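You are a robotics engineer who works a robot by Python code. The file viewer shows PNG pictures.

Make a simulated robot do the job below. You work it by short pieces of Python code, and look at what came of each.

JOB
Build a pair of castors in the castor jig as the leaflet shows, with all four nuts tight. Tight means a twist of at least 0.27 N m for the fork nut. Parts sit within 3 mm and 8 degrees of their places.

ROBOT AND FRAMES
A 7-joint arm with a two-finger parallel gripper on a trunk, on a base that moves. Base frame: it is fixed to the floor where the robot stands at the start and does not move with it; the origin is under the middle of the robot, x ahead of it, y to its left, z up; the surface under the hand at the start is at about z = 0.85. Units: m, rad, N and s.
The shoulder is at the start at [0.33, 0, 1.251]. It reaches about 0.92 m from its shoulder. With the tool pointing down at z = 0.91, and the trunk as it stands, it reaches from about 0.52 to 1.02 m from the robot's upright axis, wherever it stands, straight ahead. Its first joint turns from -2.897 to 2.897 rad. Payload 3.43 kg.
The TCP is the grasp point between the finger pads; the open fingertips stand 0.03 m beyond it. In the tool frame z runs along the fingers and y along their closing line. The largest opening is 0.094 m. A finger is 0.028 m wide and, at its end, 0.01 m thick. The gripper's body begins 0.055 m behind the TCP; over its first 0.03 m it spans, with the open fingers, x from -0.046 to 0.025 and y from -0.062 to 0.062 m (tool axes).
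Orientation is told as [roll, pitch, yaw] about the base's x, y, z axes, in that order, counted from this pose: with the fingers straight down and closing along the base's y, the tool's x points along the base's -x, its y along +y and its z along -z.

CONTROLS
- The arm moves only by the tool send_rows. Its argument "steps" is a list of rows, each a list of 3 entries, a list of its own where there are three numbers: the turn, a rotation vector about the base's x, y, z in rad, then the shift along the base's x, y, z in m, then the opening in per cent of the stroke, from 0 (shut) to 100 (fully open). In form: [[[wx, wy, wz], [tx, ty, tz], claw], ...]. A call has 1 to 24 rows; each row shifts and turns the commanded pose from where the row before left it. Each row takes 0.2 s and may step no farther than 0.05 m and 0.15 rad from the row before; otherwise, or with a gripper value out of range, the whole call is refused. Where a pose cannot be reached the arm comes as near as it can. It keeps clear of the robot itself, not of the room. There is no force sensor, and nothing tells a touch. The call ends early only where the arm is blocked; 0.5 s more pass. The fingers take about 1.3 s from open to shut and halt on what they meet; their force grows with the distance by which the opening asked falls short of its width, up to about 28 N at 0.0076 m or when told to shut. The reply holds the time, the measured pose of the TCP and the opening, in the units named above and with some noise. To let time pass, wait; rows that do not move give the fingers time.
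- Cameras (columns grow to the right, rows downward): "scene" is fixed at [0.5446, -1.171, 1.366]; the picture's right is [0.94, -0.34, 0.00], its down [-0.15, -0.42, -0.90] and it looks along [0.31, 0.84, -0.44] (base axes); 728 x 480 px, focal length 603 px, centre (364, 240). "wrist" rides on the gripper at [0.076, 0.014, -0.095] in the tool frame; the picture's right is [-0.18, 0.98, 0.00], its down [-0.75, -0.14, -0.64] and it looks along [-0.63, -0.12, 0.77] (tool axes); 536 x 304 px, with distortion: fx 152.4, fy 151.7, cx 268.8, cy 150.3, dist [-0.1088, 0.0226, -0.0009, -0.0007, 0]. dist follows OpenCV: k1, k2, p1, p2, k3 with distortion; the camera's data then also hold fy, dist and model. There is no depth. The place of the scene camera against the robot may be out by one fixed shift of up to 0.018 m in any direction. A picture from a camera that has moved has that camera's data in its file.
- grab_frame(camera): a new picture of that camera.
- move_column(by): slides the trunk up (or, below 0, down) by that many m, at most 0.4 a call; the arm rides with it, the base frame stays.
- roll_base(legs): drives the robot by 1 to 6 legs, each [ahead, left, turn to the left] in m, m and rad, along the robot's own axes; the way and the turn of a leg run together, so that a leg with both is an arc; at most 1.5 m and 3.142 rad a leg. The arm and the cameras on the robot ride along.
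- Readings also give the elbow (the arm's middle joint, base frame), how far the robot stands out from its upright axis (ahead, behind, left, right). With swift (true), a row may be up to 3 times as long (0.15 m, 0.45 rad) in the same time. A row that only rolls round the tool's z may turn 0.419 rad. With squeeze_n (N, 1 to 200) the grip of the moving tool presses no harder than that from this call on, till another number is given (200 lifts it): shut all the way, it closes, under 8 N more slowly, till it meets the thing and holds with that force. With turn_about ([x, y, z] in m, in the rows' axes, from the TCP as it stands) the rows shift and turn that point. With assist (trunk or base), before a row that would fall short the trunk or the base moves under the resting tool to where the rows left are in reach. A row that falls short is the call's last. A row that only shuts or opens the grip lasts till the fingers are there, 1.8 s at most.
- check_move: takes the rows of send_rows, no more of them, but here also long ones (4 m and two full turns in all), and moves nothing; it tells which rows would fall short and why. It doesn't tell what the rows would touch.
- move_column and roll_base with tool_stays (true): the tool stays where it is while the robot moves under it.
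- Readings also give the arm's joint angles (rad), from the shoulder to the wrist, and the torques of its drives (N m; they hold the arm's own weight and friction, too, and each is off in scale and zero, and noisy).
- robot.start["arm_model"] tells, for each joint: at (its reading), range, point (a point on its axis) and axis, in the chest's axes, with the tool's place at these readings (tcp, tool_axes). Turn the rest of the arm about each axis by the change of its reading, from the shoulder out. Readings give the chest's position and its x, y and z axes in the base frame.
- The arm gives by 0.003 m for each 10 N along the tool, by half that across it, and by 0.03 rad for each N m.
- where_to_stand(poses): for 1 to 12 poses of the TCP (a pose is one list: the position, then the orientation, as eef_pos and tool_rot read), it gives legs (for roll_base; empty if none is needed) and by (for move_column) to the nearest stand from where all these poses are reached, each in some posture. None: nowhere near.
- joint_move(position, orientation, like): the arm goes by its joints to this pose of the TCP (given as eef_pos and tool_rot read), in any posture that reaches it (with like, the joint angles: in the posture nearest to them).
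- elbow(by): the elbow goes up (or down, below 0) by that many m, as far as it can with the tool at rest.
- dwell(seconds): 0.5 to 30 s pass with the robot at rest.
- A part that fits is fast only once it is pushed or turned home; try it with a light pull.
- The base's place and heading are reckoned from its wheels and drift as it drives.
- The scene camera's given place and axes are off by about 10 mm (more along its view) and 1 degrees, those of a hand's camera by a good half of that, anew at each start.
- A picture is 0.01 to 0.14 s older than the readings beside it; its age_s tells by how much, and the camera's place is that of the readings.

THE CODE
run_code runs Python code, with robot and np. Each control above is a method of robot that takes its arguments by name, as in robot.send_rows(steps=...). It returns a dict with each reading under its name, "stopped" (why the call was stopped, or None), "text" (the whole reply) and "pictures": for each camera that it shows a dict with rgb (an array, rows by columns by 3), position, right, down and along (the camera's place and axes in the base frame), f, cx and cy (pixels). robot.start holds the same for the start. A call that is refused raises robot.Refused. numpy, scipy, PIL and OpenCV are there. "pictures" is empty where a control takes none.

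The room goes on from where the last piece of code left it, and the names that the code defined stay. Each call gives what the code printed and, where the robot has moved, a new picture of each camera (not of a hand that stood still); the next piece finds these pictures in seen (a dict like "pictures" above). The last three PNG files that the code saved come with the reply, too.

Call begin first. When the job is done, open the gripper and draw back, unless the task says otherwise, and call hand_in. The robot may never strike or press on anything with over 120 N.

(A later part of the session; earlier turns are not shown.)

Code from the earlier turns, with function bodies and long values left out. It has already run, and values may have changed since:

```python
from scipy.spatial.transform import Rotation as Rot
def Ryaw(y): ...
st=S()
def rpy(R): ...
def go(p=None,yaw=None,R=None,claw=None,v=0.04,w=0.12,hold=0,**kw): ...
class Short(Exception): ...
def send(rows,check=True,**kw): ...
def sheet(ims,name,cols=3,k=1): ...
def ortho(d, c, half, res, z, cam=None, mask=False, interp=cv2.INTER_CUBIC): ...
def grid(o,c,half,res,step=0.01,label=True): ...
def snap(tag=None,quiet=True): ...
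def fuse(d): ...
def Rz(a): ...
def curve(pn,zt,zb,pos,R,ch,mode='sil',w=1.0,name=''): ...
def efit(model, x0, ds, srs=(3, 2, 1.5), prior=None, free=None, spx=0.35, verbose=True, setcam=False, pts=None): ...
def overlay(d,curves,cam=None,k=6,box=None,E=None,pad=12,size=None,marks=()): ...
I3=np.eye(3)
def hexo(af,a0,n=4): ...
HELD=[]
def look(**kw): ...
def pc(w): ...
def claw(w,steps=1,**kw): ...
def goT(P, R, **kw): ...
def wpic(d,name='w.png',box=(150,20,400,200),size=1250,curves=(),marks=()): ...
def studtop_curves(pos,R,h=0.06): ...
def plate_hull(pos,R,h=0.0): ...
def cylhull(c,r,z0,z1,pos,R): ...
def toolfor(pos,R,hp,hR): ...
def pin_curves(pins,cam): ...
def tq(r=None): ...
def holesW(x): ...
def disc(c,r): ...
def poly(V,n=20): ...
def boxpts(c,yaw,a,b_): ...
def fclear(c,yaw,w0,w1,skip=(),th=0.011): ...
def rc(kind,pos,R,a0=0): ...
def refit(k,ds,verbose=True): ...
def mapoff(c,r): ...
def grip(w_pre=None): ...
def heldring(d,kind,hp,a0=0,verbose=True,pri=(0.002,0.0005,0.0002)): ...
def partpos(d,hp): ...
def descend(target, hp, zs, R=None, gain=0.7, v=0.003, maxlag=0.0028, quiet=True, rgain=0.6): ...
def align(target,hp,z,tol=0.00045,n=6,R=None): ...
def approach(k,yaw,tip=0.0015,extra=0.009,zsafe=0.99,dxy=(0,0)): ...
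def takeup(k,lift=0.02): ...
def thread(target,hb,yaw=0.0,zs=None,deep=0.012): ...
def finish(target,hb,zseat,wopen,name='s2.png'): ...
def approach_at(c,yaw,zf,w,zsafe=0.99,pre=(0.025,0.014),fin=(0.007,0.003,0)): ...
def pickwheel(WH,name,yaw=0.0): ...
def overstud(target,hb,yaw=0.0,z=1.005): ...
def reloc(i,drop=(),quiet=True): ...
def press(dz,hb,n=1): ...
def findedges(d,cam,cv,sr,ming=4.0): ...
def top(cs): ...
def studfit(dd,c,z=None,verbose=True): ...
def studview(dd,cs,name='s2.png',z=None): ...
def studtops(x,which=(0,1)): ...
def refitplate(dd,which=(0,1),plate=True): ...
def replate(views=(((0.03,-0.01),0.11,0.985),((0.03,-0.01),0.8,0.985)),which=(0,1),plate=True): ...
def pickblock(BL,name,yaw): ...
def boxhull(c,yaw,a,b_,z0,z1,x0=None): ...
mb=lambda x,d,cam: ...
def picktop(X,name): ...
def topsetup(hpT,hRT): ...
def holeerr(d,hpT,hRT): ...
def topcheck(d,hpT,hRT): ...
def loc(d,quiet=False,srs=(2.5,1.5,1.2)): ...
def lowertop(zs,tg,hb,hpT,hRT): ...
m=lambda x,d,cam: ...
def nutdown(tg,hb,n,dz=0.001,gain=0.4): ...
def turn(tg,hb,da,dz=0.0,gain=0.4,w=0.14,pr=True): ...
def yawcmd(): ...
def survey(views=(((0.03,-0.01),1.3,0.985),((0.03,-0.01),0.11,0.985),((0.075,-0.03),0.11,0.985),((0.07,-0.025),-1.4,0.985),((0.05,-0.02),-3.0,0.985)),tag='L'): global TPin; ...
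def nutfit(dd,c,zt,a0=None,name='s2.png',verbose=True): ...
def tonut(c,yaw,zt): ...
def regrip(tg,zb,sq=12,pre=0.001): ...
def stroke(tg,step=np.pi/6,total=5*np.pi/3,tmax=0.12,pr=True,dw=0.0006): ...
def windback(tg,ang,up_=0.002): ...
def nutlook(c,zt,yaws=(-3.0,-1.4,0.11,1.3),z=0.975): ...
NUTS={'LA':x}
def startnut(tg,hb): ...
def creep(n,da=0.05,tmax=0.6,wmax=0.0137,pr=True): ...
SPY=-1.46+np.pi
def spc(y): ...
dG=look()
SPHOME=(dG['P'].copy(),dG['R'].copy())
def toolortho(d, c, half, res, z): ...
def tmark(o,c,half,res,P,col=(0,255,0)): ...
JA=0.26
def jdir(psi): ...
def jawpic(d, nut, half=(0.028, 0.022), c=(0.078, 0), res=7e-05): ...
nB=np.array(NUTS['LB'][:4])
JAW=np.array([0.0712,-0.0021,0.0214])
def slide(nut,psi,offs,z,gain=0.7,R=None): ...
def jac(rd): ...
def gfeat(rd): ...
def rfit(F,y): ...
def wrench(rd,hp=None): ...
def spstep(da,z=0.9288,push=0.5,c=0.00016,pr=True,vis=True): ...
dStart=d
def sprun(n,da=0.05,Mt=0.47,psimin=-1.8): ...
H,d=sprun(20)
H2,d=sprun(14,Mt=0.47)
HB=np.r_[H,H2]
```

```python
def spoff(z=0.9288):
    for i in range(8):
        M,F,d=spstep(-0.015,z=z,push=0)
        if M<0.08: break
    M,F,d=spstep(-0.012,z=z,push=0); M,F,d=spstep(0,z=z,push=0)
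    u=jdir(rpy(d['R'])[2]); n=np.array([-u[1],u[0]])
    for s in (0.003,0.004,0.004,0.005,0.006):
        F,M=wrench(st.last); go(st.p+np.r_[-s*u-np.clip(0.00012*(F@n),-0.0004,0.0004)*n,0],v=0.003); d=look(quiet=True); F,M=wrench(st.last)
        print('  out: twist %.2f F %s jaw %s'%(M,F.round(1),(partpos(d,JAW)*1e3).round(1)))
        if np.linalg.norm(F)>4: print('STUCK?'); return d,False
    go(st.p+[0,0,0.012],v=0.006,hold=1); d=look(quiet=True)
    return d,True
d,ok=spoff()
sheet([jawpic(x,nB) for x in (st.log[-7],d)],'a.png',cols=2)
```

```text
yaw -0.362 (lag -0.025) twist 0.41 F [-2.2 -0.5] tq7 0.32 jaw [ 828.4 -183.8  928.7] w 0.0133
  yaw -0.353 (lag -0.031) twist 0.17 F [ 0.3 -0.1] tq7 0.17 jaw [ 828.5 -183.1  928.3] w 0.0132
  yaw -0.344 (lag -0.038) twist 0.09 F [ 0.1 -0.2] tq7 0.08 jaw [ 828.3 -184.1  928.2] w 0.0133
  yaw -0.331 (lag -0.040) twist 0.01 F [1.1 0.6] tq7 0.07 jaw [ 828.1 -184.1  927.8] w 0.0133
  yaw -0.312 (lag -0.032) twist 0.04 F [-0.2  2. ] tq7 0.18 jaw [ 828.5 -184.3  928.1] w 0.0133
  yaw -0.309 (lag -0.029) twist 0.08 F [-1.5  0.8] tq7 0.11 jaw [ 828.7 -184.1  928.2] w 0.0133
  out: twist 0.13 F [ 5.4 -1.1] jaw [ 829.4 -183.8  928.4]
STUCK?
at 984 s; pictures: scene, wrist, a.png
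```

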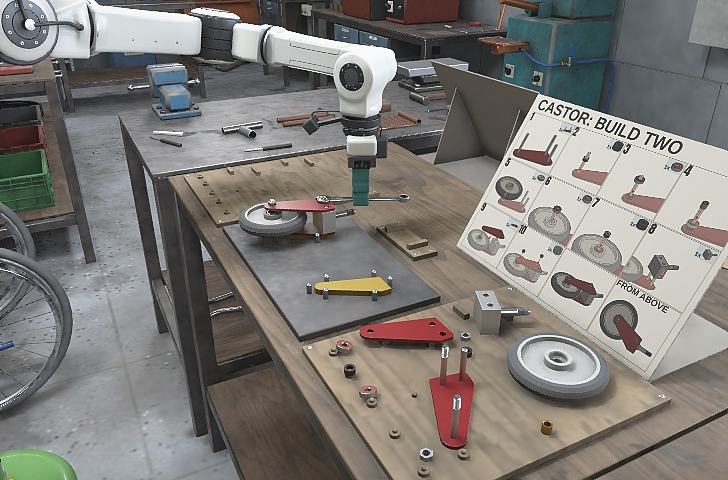

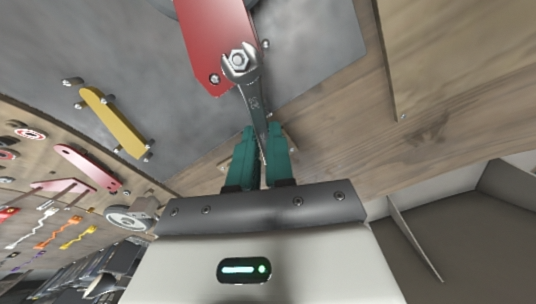

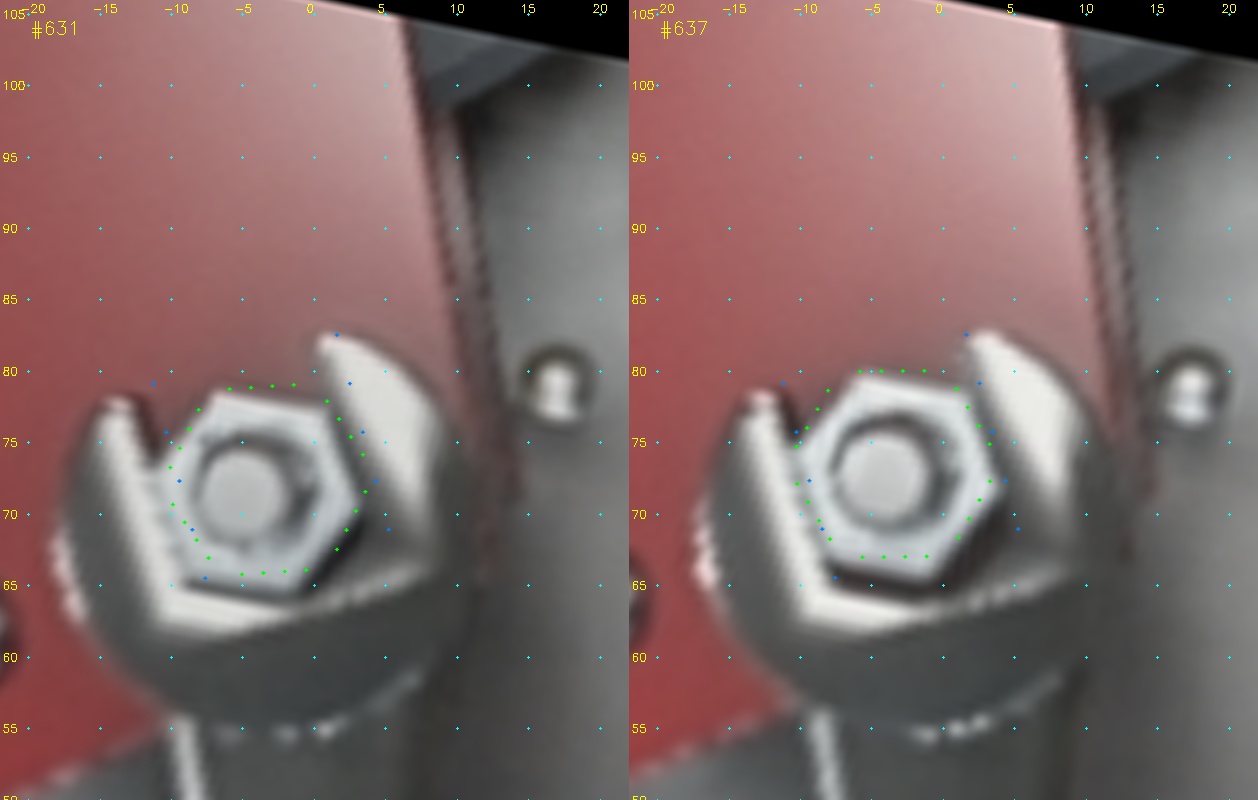

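```python
def spout(z=0.9290,Fmax=3.0):
    d=st.log[-1]; p0=partpos(d,JAW); u=jdir(rpy(d['R'])[2]); n=np.array([-u[1],u[0]]); nb=0
    for i in range(30):
        F,M=wrench(st.last); out=(p0-partpos(d,JAW))[:2]@u
        if out>0.019: break
        if -(F@u)>Fmax:
            nb+=1
            if nb>5: print('STUCK?'); return d,False
            da=-0.01 if M>-0.02 else 0.01; v=-(d['R']@JAW); dv=Rz(-da)@v-v; sh=-np.clip(0.00012*(F@n),-0.0004,0.0004)*n
            send([[[0,0,-da],[dv[0]+sh[0],dv[1]+sh[1],0],st.claw]],check=False)
        else:
            s=0.0015 if out<0.006 else 0.003
            go(st.p+np.r_[-s*u-np.clip(0.00012*(F@n),-0.0004,0.0004)*n,np.clip(0.3*(z-partpos(d,JAW)[2]),-0.0004,0.0004)],v=0.003)
        d=look(quiet=True); F,M=wrench(st.last)
        print('  out %.1f: yaw %.3f twist %.2f pull %.1f side %.1f z %.1f'%((p0-partpos(d,JAW))[:2]@u*1e3,rpy(d['R'])[2],M,-(F@u),F@n,partpos(d,JAW)[2]*1e3))
    go(st.p+[0,0,0.012],v=0.006,hold=1); d=look(quiet=True)
    return d,True
d,ok=spout()
sheet([jawpic(x,nB) for x in (st.log[-2],d)],'a.png',cols=2)
```

```text
out 2.0: yaw -0.300 twist 0.06 pull 0.2 side -0.4 z 928.0
  out 3.8: yaw -0.301 twist 0.05 pull -0.5 side 0.1 z 928.4
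  out 5.1: yaw -0.297 twist 0.09 pull -0.5 side -0.9 z 929.0
  out 6.5: yaw -0.298 twist 0.07 pull -0.1 side -0.4 z 928.6
  out 9.3: yaw -0.298 twist 0.05 pull -0.4 side -0.8 z 927.9
  out 12.6: yaw -0.301 twist 0.02 pull -0.1 side 0.4 z 929.5
  out 15.4: yaw -0.301 twist 0.04 pull -0.7 side -0.0 z 928.9
  out 19.1: yaw -0.301 twist 0.03 pull -0.3 side -0.1 z 929.1
at 990 s; pictures: scene, wrist, a.png
```

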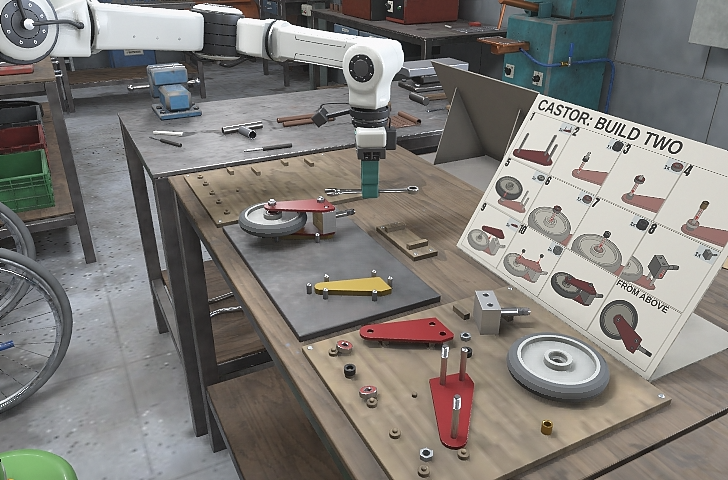

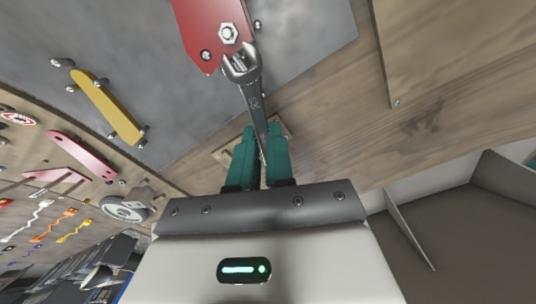

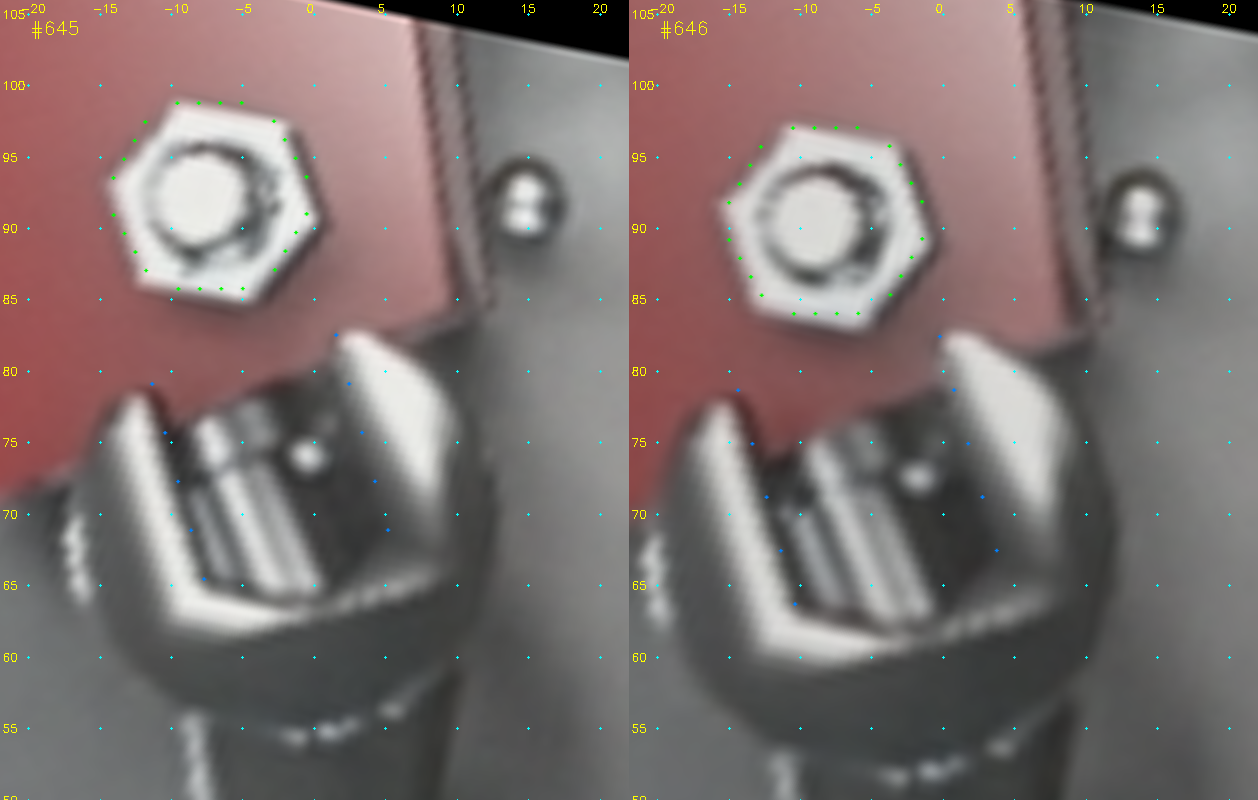

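```python
JAW=np.array([0.0712,-0.0025,0.0214])
def slide(nut,psi,offs,z,gain=0.7):
    R=Ryaw(psi); u=jdir(psi); n=np.array([-u[1],u[0]]); d=st.log[-1]; out=[]
    for o in offs:
        p=partpos(d,JAW); e=np.array(nut[:2])-o*u-p[:2]; ez=z-p[2]; F,M=wrench(st.last)
        er=Rot.from_matrix(R@d['R'].T).as_rotvec(); er[np.abs(er)<np.array([0.005,0.005,0.008])]=0
        side=gain*(e@n)
        if e@u+o<0.0112:
            side=-np.clip(0.00015*(F@n),-0.0004,0.0004); er[2]=0 if abs(M)<0.1 else 0.012*np.sign(M)
        v=-(d['R']@JAW); dv=Rot.from_rotvec(0.5*er).as_matrix()@v-v
        go(st.p+dv+np.r_[(e@u)*u*0.9+side*n,0.6*ez],R=Rot.from_rotvec(0.5*er).as_matrix()@st.R,v=0.003,hold=1); d=look(quiet=True); p=partpos(d,JAW); e=np.array(nut[:2])-p[:2]; out.append(d); F,M=wrench(st.last)
        print('  off %.1f (aim %.1f) side %.2f z %.1f rpy %s push %.1f sideF %.1f twist %.2f w %.4f'%(e@u*1e3,o*1e3,e@n*1e3,p[2]*1e3,(rpy(d['R'])*1e3).round(0),F@u,F@n,M,d['read']['gripper_width']))
        if e@u-o>0.0028 or F@u>3.5: print('  BLOCKED?'); return out,False
    return out,True
def sppre(nut,psi,zs=0.965):
    d=st.log[-1]; z=partpos(d,JAW)[2]
    if z<zs-0.003: go(st.p+[0,0,zs-z],v=0.015)
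    R=Ryaw(psi); tg=nut[:2]-0.021*jdir(psi); P=np.r_[tg,zs]-R@JAW
    y0=yawcmd()
    if abs(psi-y0)>2.8: goT((P+st.p)/2+[0,0,0.005],Ryaw((psi+y0)/2))
    goT(P,R,hold=2); d0=look()
    d,ok=descend(tg,JAW,[nut[2]+0.017,nut[2]+0.007],R=R,gain=0.9,v=0.008,rgain=0.9)
    return d0,d,tg,R
nA=np.array(NUTS['LA'][:4]); psi=nA[3]+np.pi/6-JA-2*np.pi/3; print(psi)
d0,d,tg,R=sppre(nA,psi)
x=nutfit([d0,st.log[-2],d],nA[:2],nA[2],nA[3],name=None)
sheet([jawpic(x_,nA) for x_ in (d0,d)],'a.png',cols=2)
```

```text
-1.598498367146658
#647 true [ 745.83 -261.73  988.27] rpy [    9.      6.2 -1594.1] | true-cmd [ 0.81 -5.61 13.11] [ 11.1  -0.8 -26.2] | true-read [-0.17 -0.6   0.4 ] | pts 2 sd [0.24 0.34 0.26] w 0.0133
  z 947.0 (aim 948.1) err [-2.03  0.37] rpy [    6.    -3. -1594.] tq [15.09 -8.91  1.53 -0.72 -0.03 -0.04] w 0.0133
  z 937.6 (aim 938.1) err [-0.89  0.34] rpy [   -4.    -1. -1593.] tq [14.79 -8.63  1.84 -0.69  0.06  0.01] w 0.0133
nut xy [ 739.81 -170.63] top z 931.01 flat angle 0.240 score 0.30 sd [ 0.5   0.29  2.46 45.21  0.17]
at 995 s; pictures: scene, wrist, a.png
```

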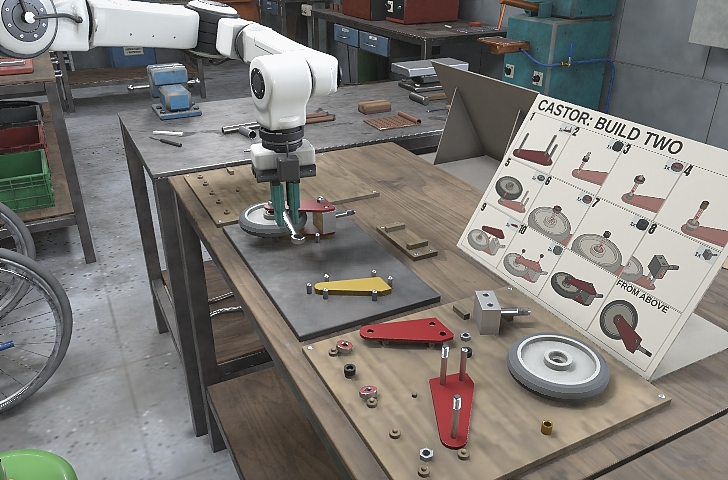

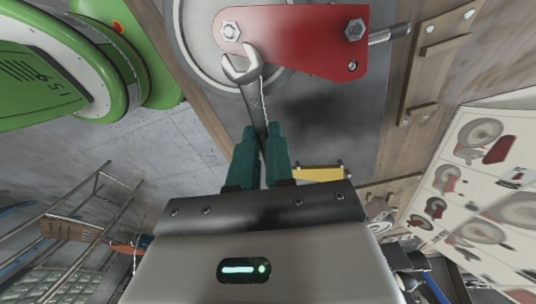

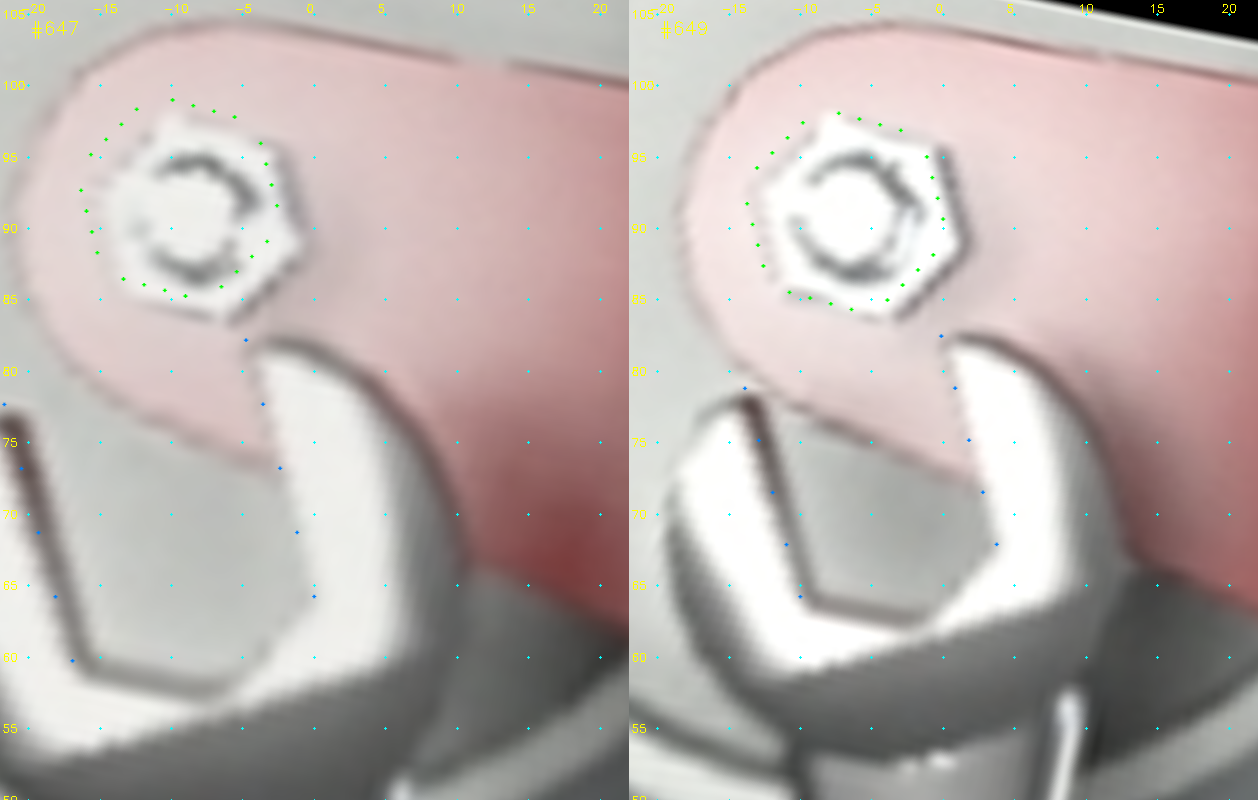

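```python
nA[:2]=[0.73995,-0.1698]; tg=nA[:2]-0.021*jdir(psi)
d,ok=descend(tg,JAW,[0.933,0.9305],R=R,gain=0.7)
o,ok=slide(nA,psi,[0.019,0.017,0.0145,0.0125],0.9292)
sheet([jawpic(x,nA) for x in (o[0],o[-1])],'a.png',cols=2)
```

```text
z 932.5 (aim 933.0) err [0.62 0.03] rpy [   -3.    -1. -1595.] tq [14.53 -8.56  1.63 -0.71 -0.1  -0.03] w 0.0133
  z 931.3 (aim 930.5) err [-0.14  0.57] rpy [   -2.    -1. -1594.] tq [14.41 -8.62  2.02 -0.71  0.04 -0.03] w 0.0133
  off 18.8 (aim 19.0) side 0.11 z 929.7 rpy [   -3.    -0. -1595.] push -0.1 sideF 0.1 twist 0.05 w 0.0133
  off 17.6 (aim 17.0) side 0.12 z 929.4 rpy [   -3.    -3. -1594.] push -0.3 sideF 0.1 twist 0.04 w 0.0133
  off 15.5 (aim 14.5) side 0.22 z 929.4 rpy [   -4.    -1. -1594.] push -0.1 sideF 0.6 twist 0.08 w 0.0133
  off 13.2 (aim 12.5) side 0.82 z 929.6 rpy [   -4.    -1. -1594.] push 0.7 sideF -0.1 twist 0.02 w 0.0133
at 999 s; pictures: scene, wrist, a.png
```

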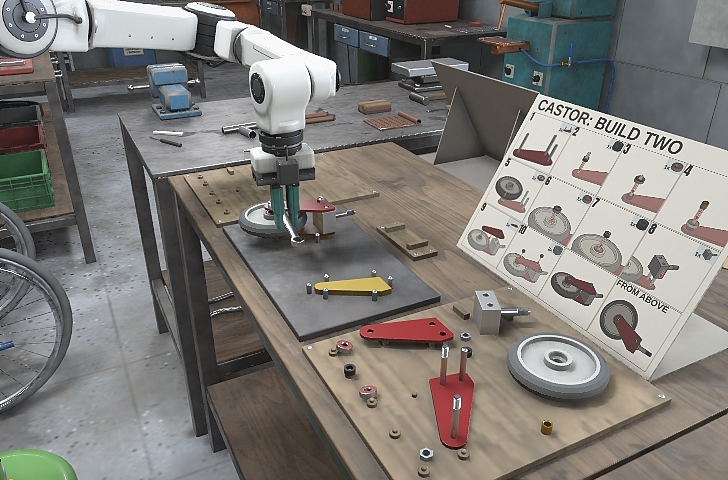

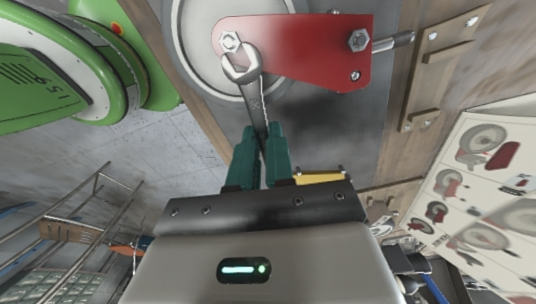

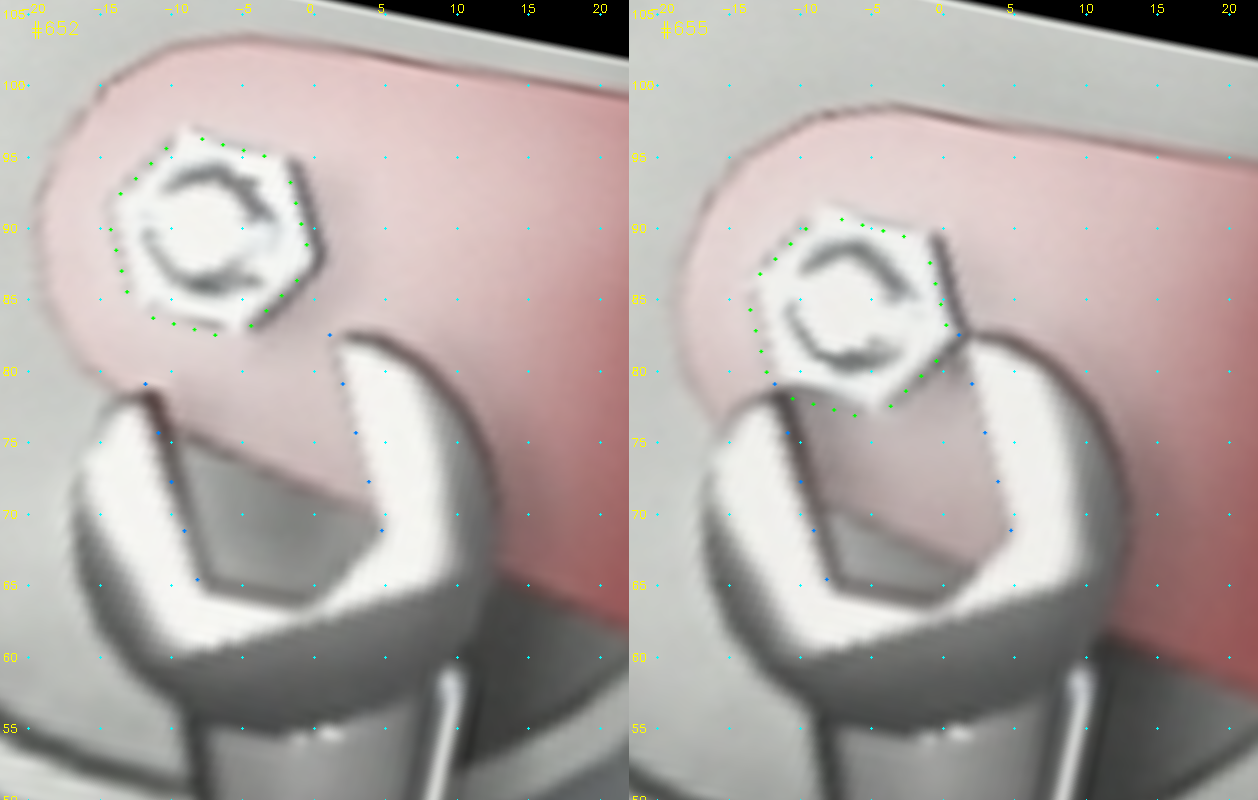

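```python
o,ok=slide(nA,psi,[0.0115,0.010,0.008,0.0055,0.003,0.001,0.0002],0.9288)
dStart=o[-1]
def sprun(n,da=0.05,Mt=0.5,psimin=-1.8):
    H=[]
    for i in range(n):
        slow=len(H)>2 and np.mean([h[1] for h in H[-3:]])>0.36
        M,F,d=spstep(0.035 if slow else da); H.append((yawcmd(),M))
        m3=np.mean([h[1] for h in H[-3:]])
        if (len(H)>2 and m3>Mt) or M>Mt+0.06 or np.linalg.norm(F)>5 or d['read']['gripper_width']>0.0145 or yawcmd()<psimin: break
    return np.array(H),d
if ok:
    M,F,d=spstep(0); H,d=sprun(20,psimin=-3.9)
sheet([jawpic(x,nA) for x in (dStart,d)],'a.png',cols=2)
```

```text
off 11.4 (aim 11.5) side 0.70 z 929.1 rpy [   -3.    -1. -1593.] push 0.2 sideF 0.2 twist 0.09 w 0.0133
  off 9.4 (aim 10.0) side 0.28 z 928.7 rpy [   -3.    -0. -1598.] push 0.7 sideF 1.6 twist 0.08 w 0.0133
  off 8.9 (aim 8.0) side 0.09 z 929.3 rpy [   -3.    -0. -1598.] push 0.5 sideF 1.2 twist 0.01 w 0.0133
  off 6.7 (aim 5.5) side 0.36 z 929.4 rpy [   -3.    -1. -1596.] push -0.1 sideF 0.5 twist -0.03 w 0.0133
  off 2.7 (aim 3.0) side -0.12 z 928.7 rpy [   -3.    -0. -1599.] push 0.9 sideF 1.4 twist -0.01 w 0.0133
  off 1.2 (aim 1.0) side -0.12 z 927.9 rpy [   -5.     1. -1597.] push -0.2 sideF 1.0 twist 0.07 w 0.0133
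  off 0.9 (aim 0.2) side -0.19 z 928.4 rpy [   -4.    -0. -1598.] push 0.2 sideF 1.3 twist 0.03 w 0.0133
  yaw -1.597 (lag -0.029) twist 0.03 F [-0.6  0.5] tq7 -0.01 jaw [ 739.7 -170.1  928.9] w 0.0133
  yaw -1.642 (lag -0.024) twist 0.09 F [0.3 0.7] tq7 0.11 jaw [ 740.2 -169.1  929.5] w 0.0133
  yaw -1.685 (lag -0.017) twist 0.13 F [0.7 0.2] tq7 0.18 jaw [ 740.3 -169.2  929.7] w 0.0133
  yaw -1.734 (lag -0.016) twist 0.26 F [ 0.1 -0.9] tq7 0.28 jaw [ 740.5 -169.6  929.1] w 0.0133
  yaw -1.787 (lag -0.019) twist 0.30 F [-1.8 -0. ] tq7 0.17 jaw [ 740.6 -169.6  929.2] w 0.0133
  yaw -1.839 (lag -0.021) twist 0.41 F [-1.9  1.4] tq7 0.25 jaw [ 740.5 -169.5  929.2] w 0.0133
  yaw -1.884 (lag -0.016) twist 0.45 F [-2.3  1.8] tq7 0.26 jaw [ 742.2 -169.2  928.7] w 0.0133
  yaw -1.917 (lag -0.014) twist 0.44 F [-1.1  1. ] tq7 0.34 jaw [ 740.5 -170.   929. ] w 0.0133
  yaw -1.948 (lag -0.011) twist 0.43 F [-1.2 -1.3] tq7 0.38 jaw [ 741.6 -169.6  928.9] w 0.0131
  yaw -1.978 (lag -0.005) twist 0.56 F [-1.5  0.9] tq7 0.44 jaw [ 741.9 -169.8  928.6] w 0.0131
at 1009 s; pictures: scene, wrist, a.png
```

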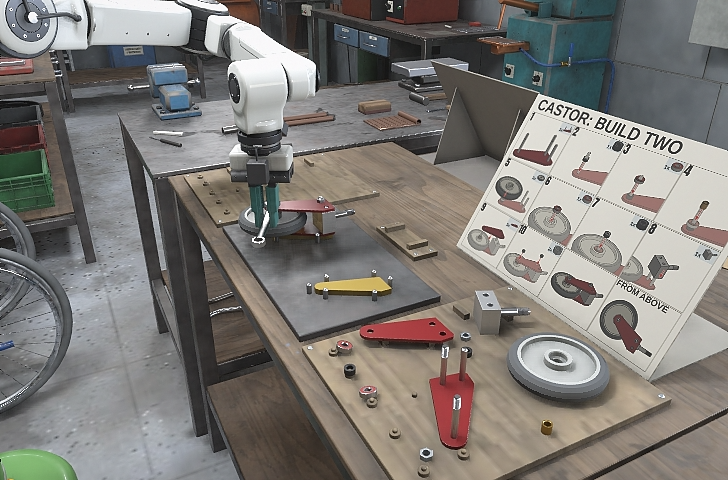

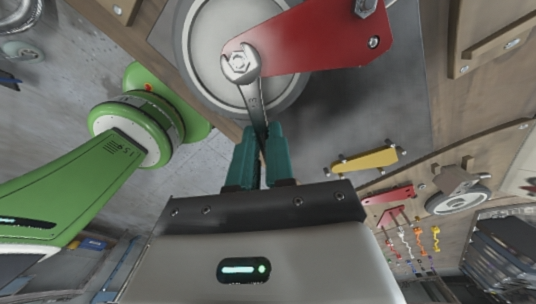

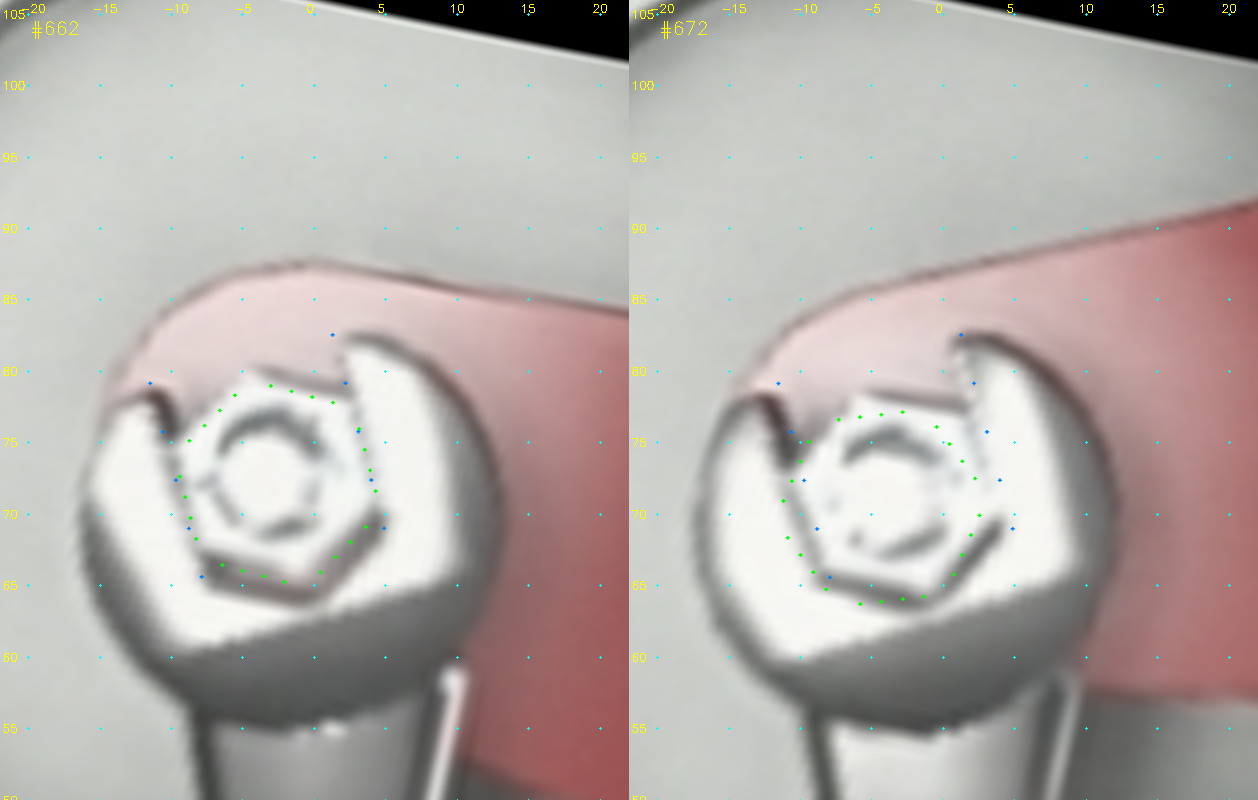

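```python
M,F,d=spstep(0); dq=d
for i in range(4):
    M,F,d=spstep(0.015)
    if M>0.62: break
def nutang(d,c,zt):
    best=None
    for a in np.arange(6)*np.pi/18:
        m=lambda x,d,cam:[dict(curve(hexo(2*x[4],x[3]),0,0,x[:3],I3,'L','top'),mk='ones',abs=True)]
        d['ones']=np.ones((304,536),np.uint8)
        f=efit(m,[c[0],c[1],zt,a,0.0066],[d],srs=(2,1.5,1,1),prior=[0.002,0.002,0,0.3,0.0001],verbose=False)
        r=np.concatenate(f['r']); sc=np.mean(np.minimum(np.abs(r),0.6))
        if best is None or sc<best[0]: best=(sc,f['x'])
    return best[1][3]%(np.pi/3),best[0]
sheet([jawpic(x,nA) for x in (dq,d)],'a.png',cols=2)
```

```text
yaw -1.981 (lag -0.008) twist 0.59 F [-1.6  1. ] tq7 0.46 jaw [ 740.6 -170.6  928.4] w 0.0131
  yaw -1.995 (lag -0.007) twist 0.80 F [-1.9  3.2] tq7 0.59 jaw [ 741.6 -169.5  928.7] w 0.0131
at 1009 s; pictures: scene, wrist, a.png
```

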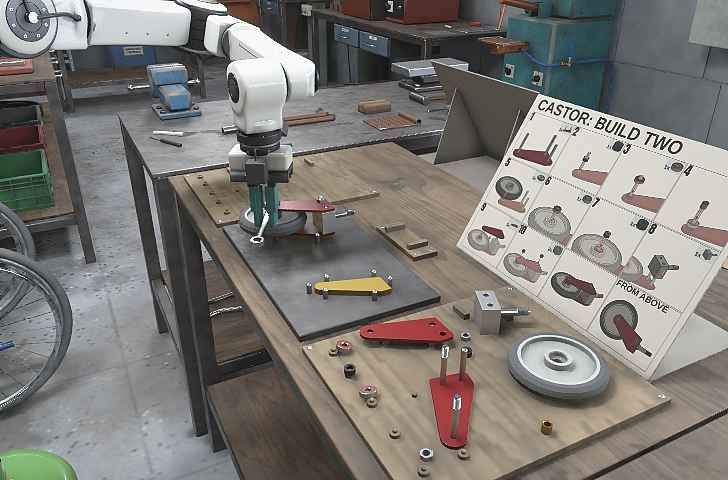

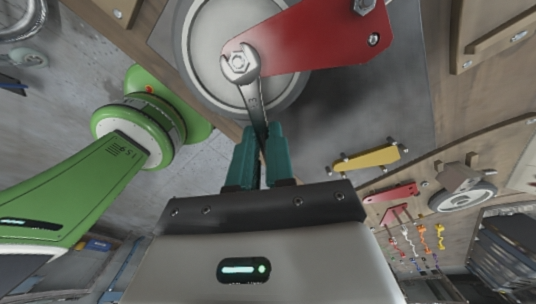

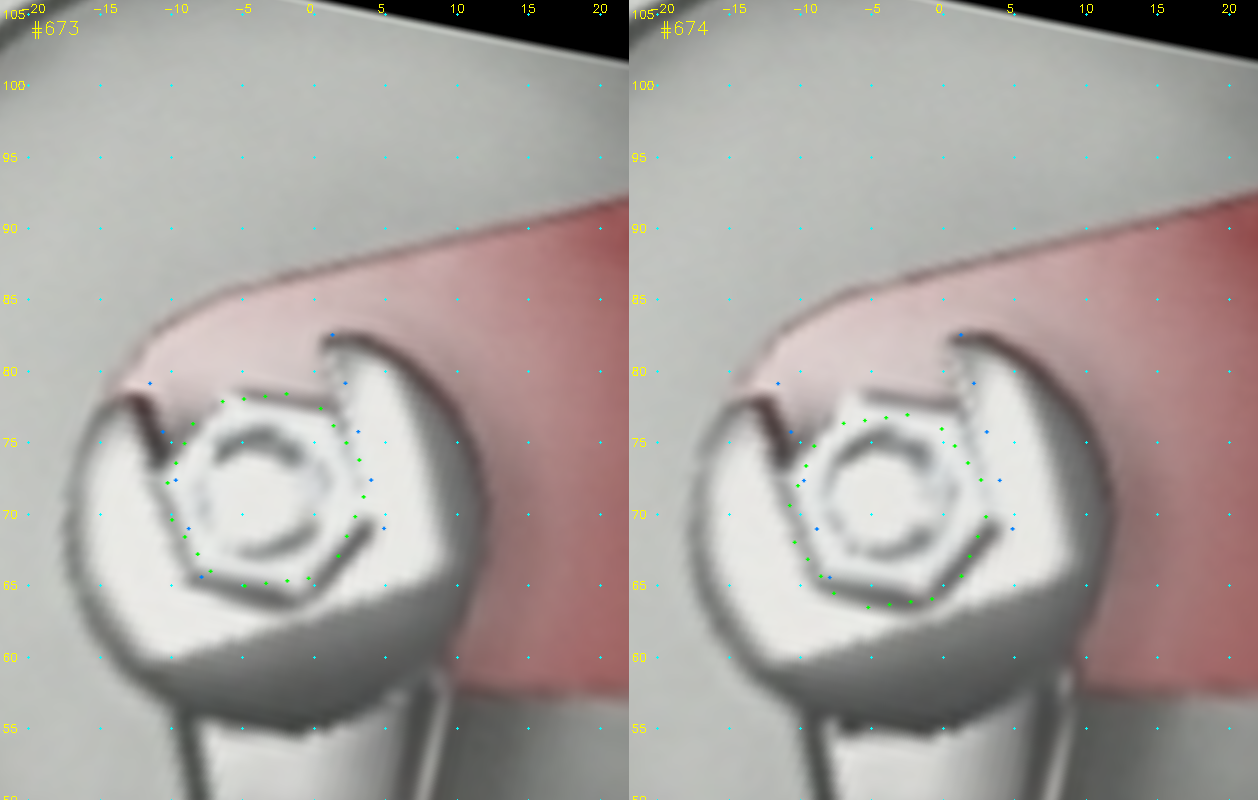

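```python
def spoff(z=0.9288):
    for i in range(8):
        M,F,d=spstep(-0.015,z=z,push=0)
        if M<0.08: break
    M,F,d=spstep(-0.02,z=z,push=0); M,F,d=spstep(0,z=z,push=0)
    return spout()
d,ok=spoff()
sheet([jawpic(x,nA) for x in (st.log[-2],d)],'a.png',cols=2)
```

```text
yaw -1.993 (lag -0.020) twist 0.63 F [-2.6  2.7] tq7 0.39 jaw [ 740.4 -170.5  928.9] w 0.0132
  yaw -1.982 (lag -0.025) twist 0.40 F [0.2 1. ] tq7 0.39 jaw [ 740.8 -170.2  928.9] w 0.0132
  yaw -1.964 (lag -0.021) twist 0.10 F [ 1.  -0.2] tq7 0.17 jaw [ 740.6 -170.6  929. ] w 0.0131
  yaw -1.954 (lag -0.026) twist -0.03 F [ 1.8 -0.4] tq7 0.10 jaw [ 740.  -169.9  928.1] w 0.0132
  yaw -1.935 (lag -0.028) twist 0.02 F [0.3 0.4] tq7 0.03 jaw [ 740.1 -171.1  928. ] w 0.0132
  yaw -1.934 (lag -0.027) twist 0.11 F [ 0.1 -0. ] tq7 0.12 jaw [ 740.6 -170.7  928.3] w 0.0132
  out 2.3: yaw -1.930 twist 0.05 pull 0.2 side -1.0 z 929.7
  out 2.9: yaw -1.928 twist 0.01 pull 0.7 side -2.1 z 929.8
  out 4.4: yaw -1.932 twist 0.05 pull 0.4 side -0.7 z 929.0
  out 5.9: yaw -1.935 twist 0.10 pull -0.1 side 0.2 z 928.8
  out 6.9: yaw -1.935 twist -0.02 pull -0.1 side -0.2 z 928.6
  out 10.8: yaw -1.937 twist 0.09 pull -0.2 side 0.6 z 928.3
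  out 13.1: yaw -1.935 twist -0.02 pull -0.0 side -0.1 z 928.4
  out 15.8: yaw -1.935 twist 0.02 pull 0.3 side -0.2 z 927.3
  out 19.9: yaw -1.934 twist 0.04 pull -0.3 side 0.5 z 928.1
at 1018 s; pictures: scene, wrist, a.png
```

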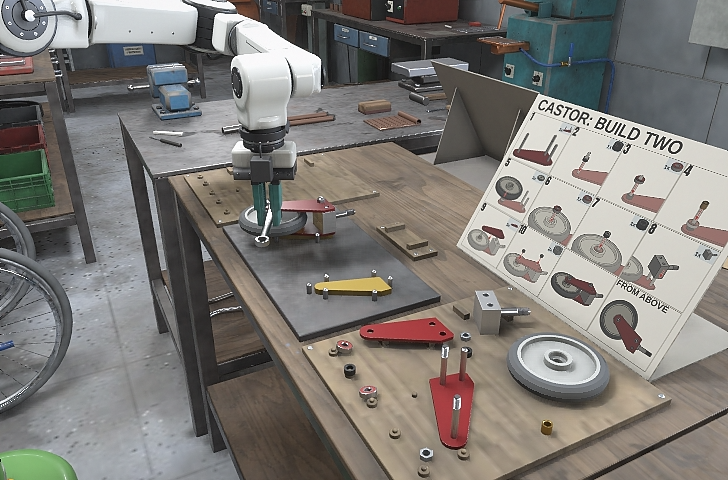

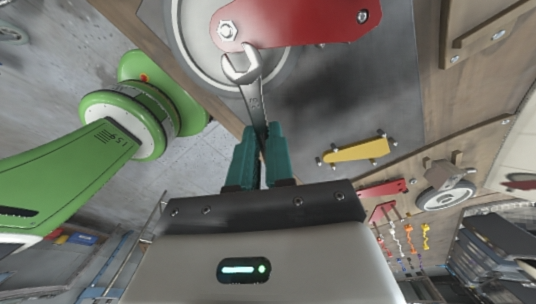

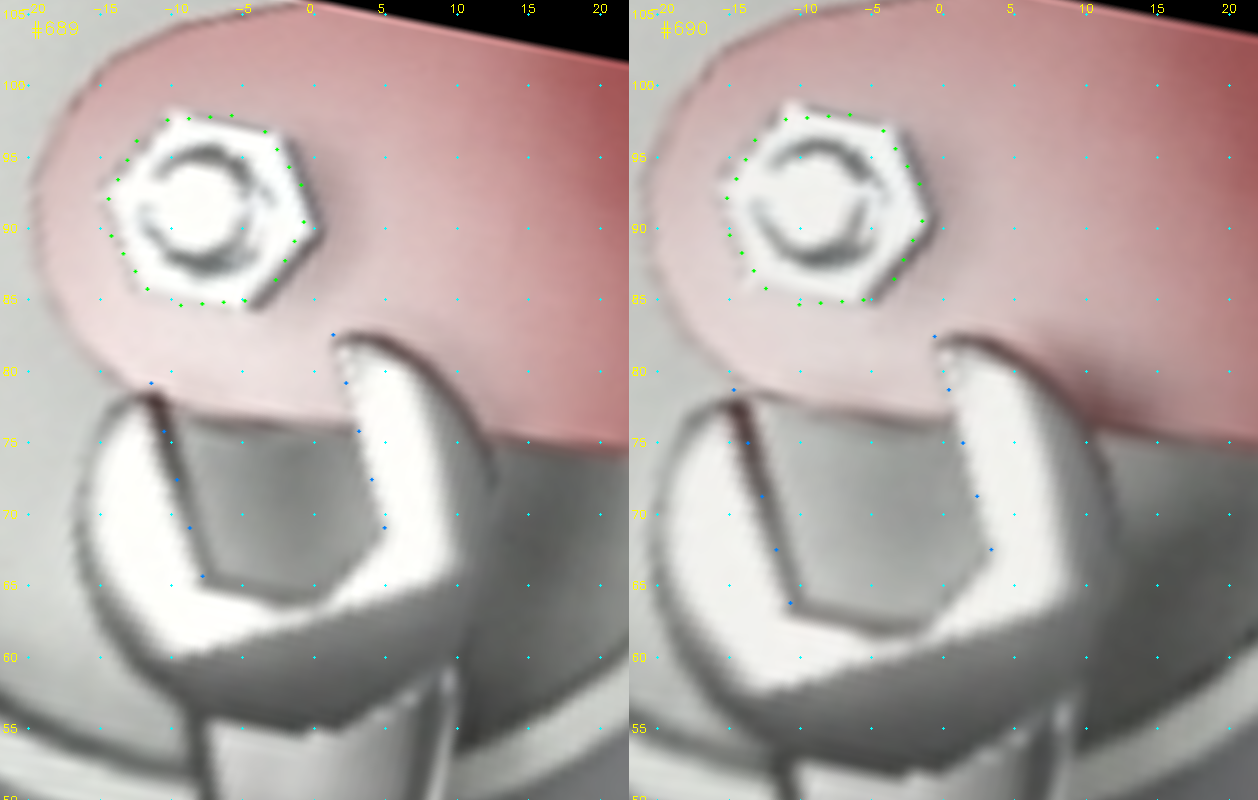

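```python
def spreturn(home):
    P,R=home
    d=st.log[-1]; go(st.p+[0,0,1.0-d['P'][2]],v=0.015)
    y0=yawcmd(); ym=(y0+SPY)/2
    go([0.85,-0.27,st.p[2]],yaw=ym); go([0.90,-0.265,st.p[2]],yaw=SPY,hold=1); d=look(quiet=True)
    goT([P[0],P[1],0.95],R,hold=1); d=look(quiet=True)
    d,ok=descend(P,np.zeros(3),[P[2]+0.025,P[2]+0.012],R=R,gain=0.9,v=0.008,rgain=0.9)
    d,ok=descend(P,np.zeros(3),[P[2]+0.006,P[2]+0.003,P[2]+0.001,P[2]],R=R,gain=0.6)
    return d,ok
d,ok=spreturn(SPHOME)
sheet([overlay(x,[],box=(200,30,340,170),size=750) for x in (dG,d)],'a.png',cols=2)
```

```text
z 922.1 (aim 920.2) err [1.03 2.6 ] rpy [   3.   -5. 1677.] tq [20.2  -7.9   2.47 -0.75  0.05 -0.01] w 0.0132
  z 907.2 (aim 907.2) err [-0.3 -1.3] rpy [   3.   -4. 1678.] tq [20.25 -7.94  2.11 -0.73  0.08  0.03] w 0.0132
  z 901.8 (aim 901.2) err [-0.18 -0.09] rpy [   3.   -4. 1677.] tq [20.48 -8.12  1.85 -0.82  0.    0.05] w 0.0132
  z 897.8 (aim 898.2) err [0.16 0.66] rpy [   3.   -3. 1678.] tq [20.46 -7.81  1.88 -0.74  0.07  0.04] w 0.0132
  z 897.3 (aim 896.2) err [ 0.85 -0.79] rpy [   3.   -4. 1676.] tq [20.52 -8.03  1.83 -0.69  0.03 -0.04] w 0.0132
  z 896.0 (aim 895.2) err [ 0.31 -0.06] rpy [   4.   -7. 1676.] tq [19.76 -6.93  1.62 -0.66 -0.13 -0.02] w 0.0132
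at 1032 s; pictures: scene, wrist, a.png
```

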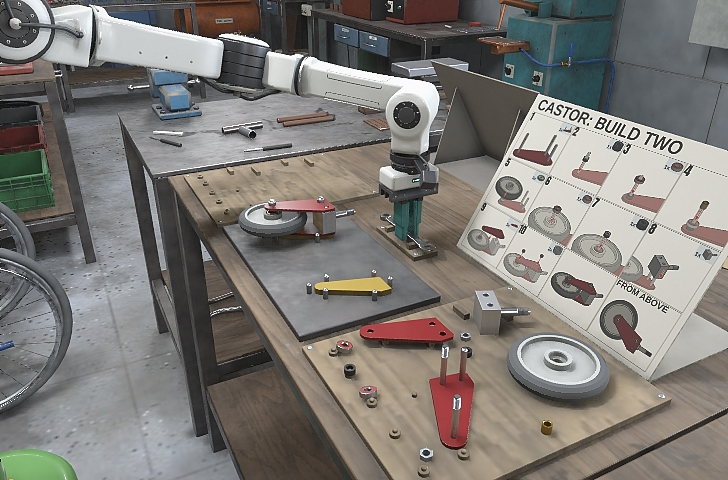

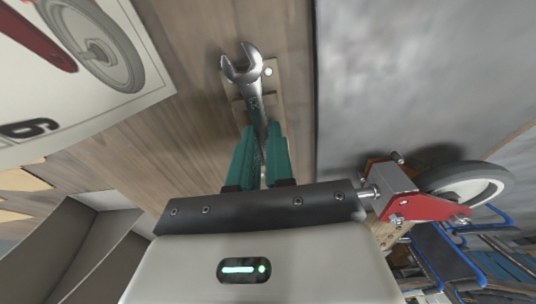

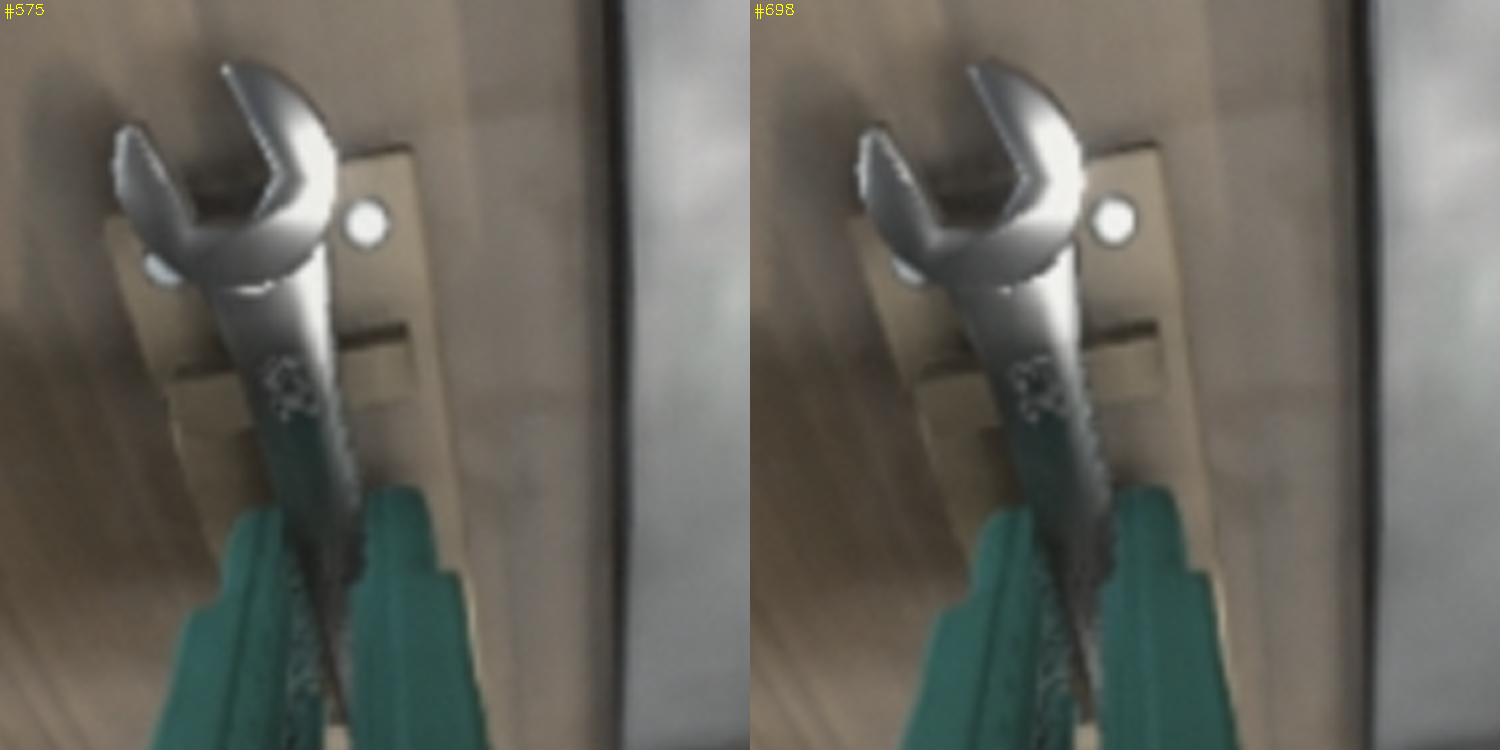

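```python
go(st.p+[0,0,0.0005]); claw(0.017); claw(0.03); HELD[:]=[]
go(st.p+[0,0,0.02],v=0.006); go(st.p+[0,0,0.11],v=0.025,hold=1); dSp2=look()
go([0.85,-0.3,1.03],yaw=0); go([0.70,-0.42,1.05],yaw=-1.6,claw=100,hold=1); fl=[]
for P,yaw,t in [([0.66,-0.50,1.05],-1.6,0.0),([0.60,-0.60,1.05],-1.6,0.3),([0.56,-0.62,1.05],-2.3,0.35),([0.56,-0.62,1.05],-1.0,0.0)]:
    R=Rot.from_rotvec(-t*np.array([-np.sin(yaw),np.cos(yaw),0])).as_matrix()@Ryaw(yaw)
    try:
        go(P,R=R,hold=2); d=snap(); fuse(d); fl.append(d)
    except Short as e: print(e)
sheet([d['pic']['rgb'] for d in fl],'a.png',cols=2,k=1.45)
c=(0.2,-0.8); half=(0.7,0.8); res=0.002
sheet([grid(ortho(d,c,half,res,0.0),c,half,res,step=0.1) for d in fl],'b.png',cols=2)
wpic(dSp2,box=(130,0,410,210),size=700)
```

```text
#699 true [ 963.25 -264.09 1023.6 ] rpy [   2.5   -7.2 1676.2] | true-cmd [-2.96 -5.78 10.91] [ -5.5  -1.2 -28.1] | true-read [ 1.03  0.11 -0.13] | pts 0 sd [0.27 0.5  0.5 ] w 0.0303
at 1050 s; pictures: scene, wrist, a.png, b.png, w.png
```

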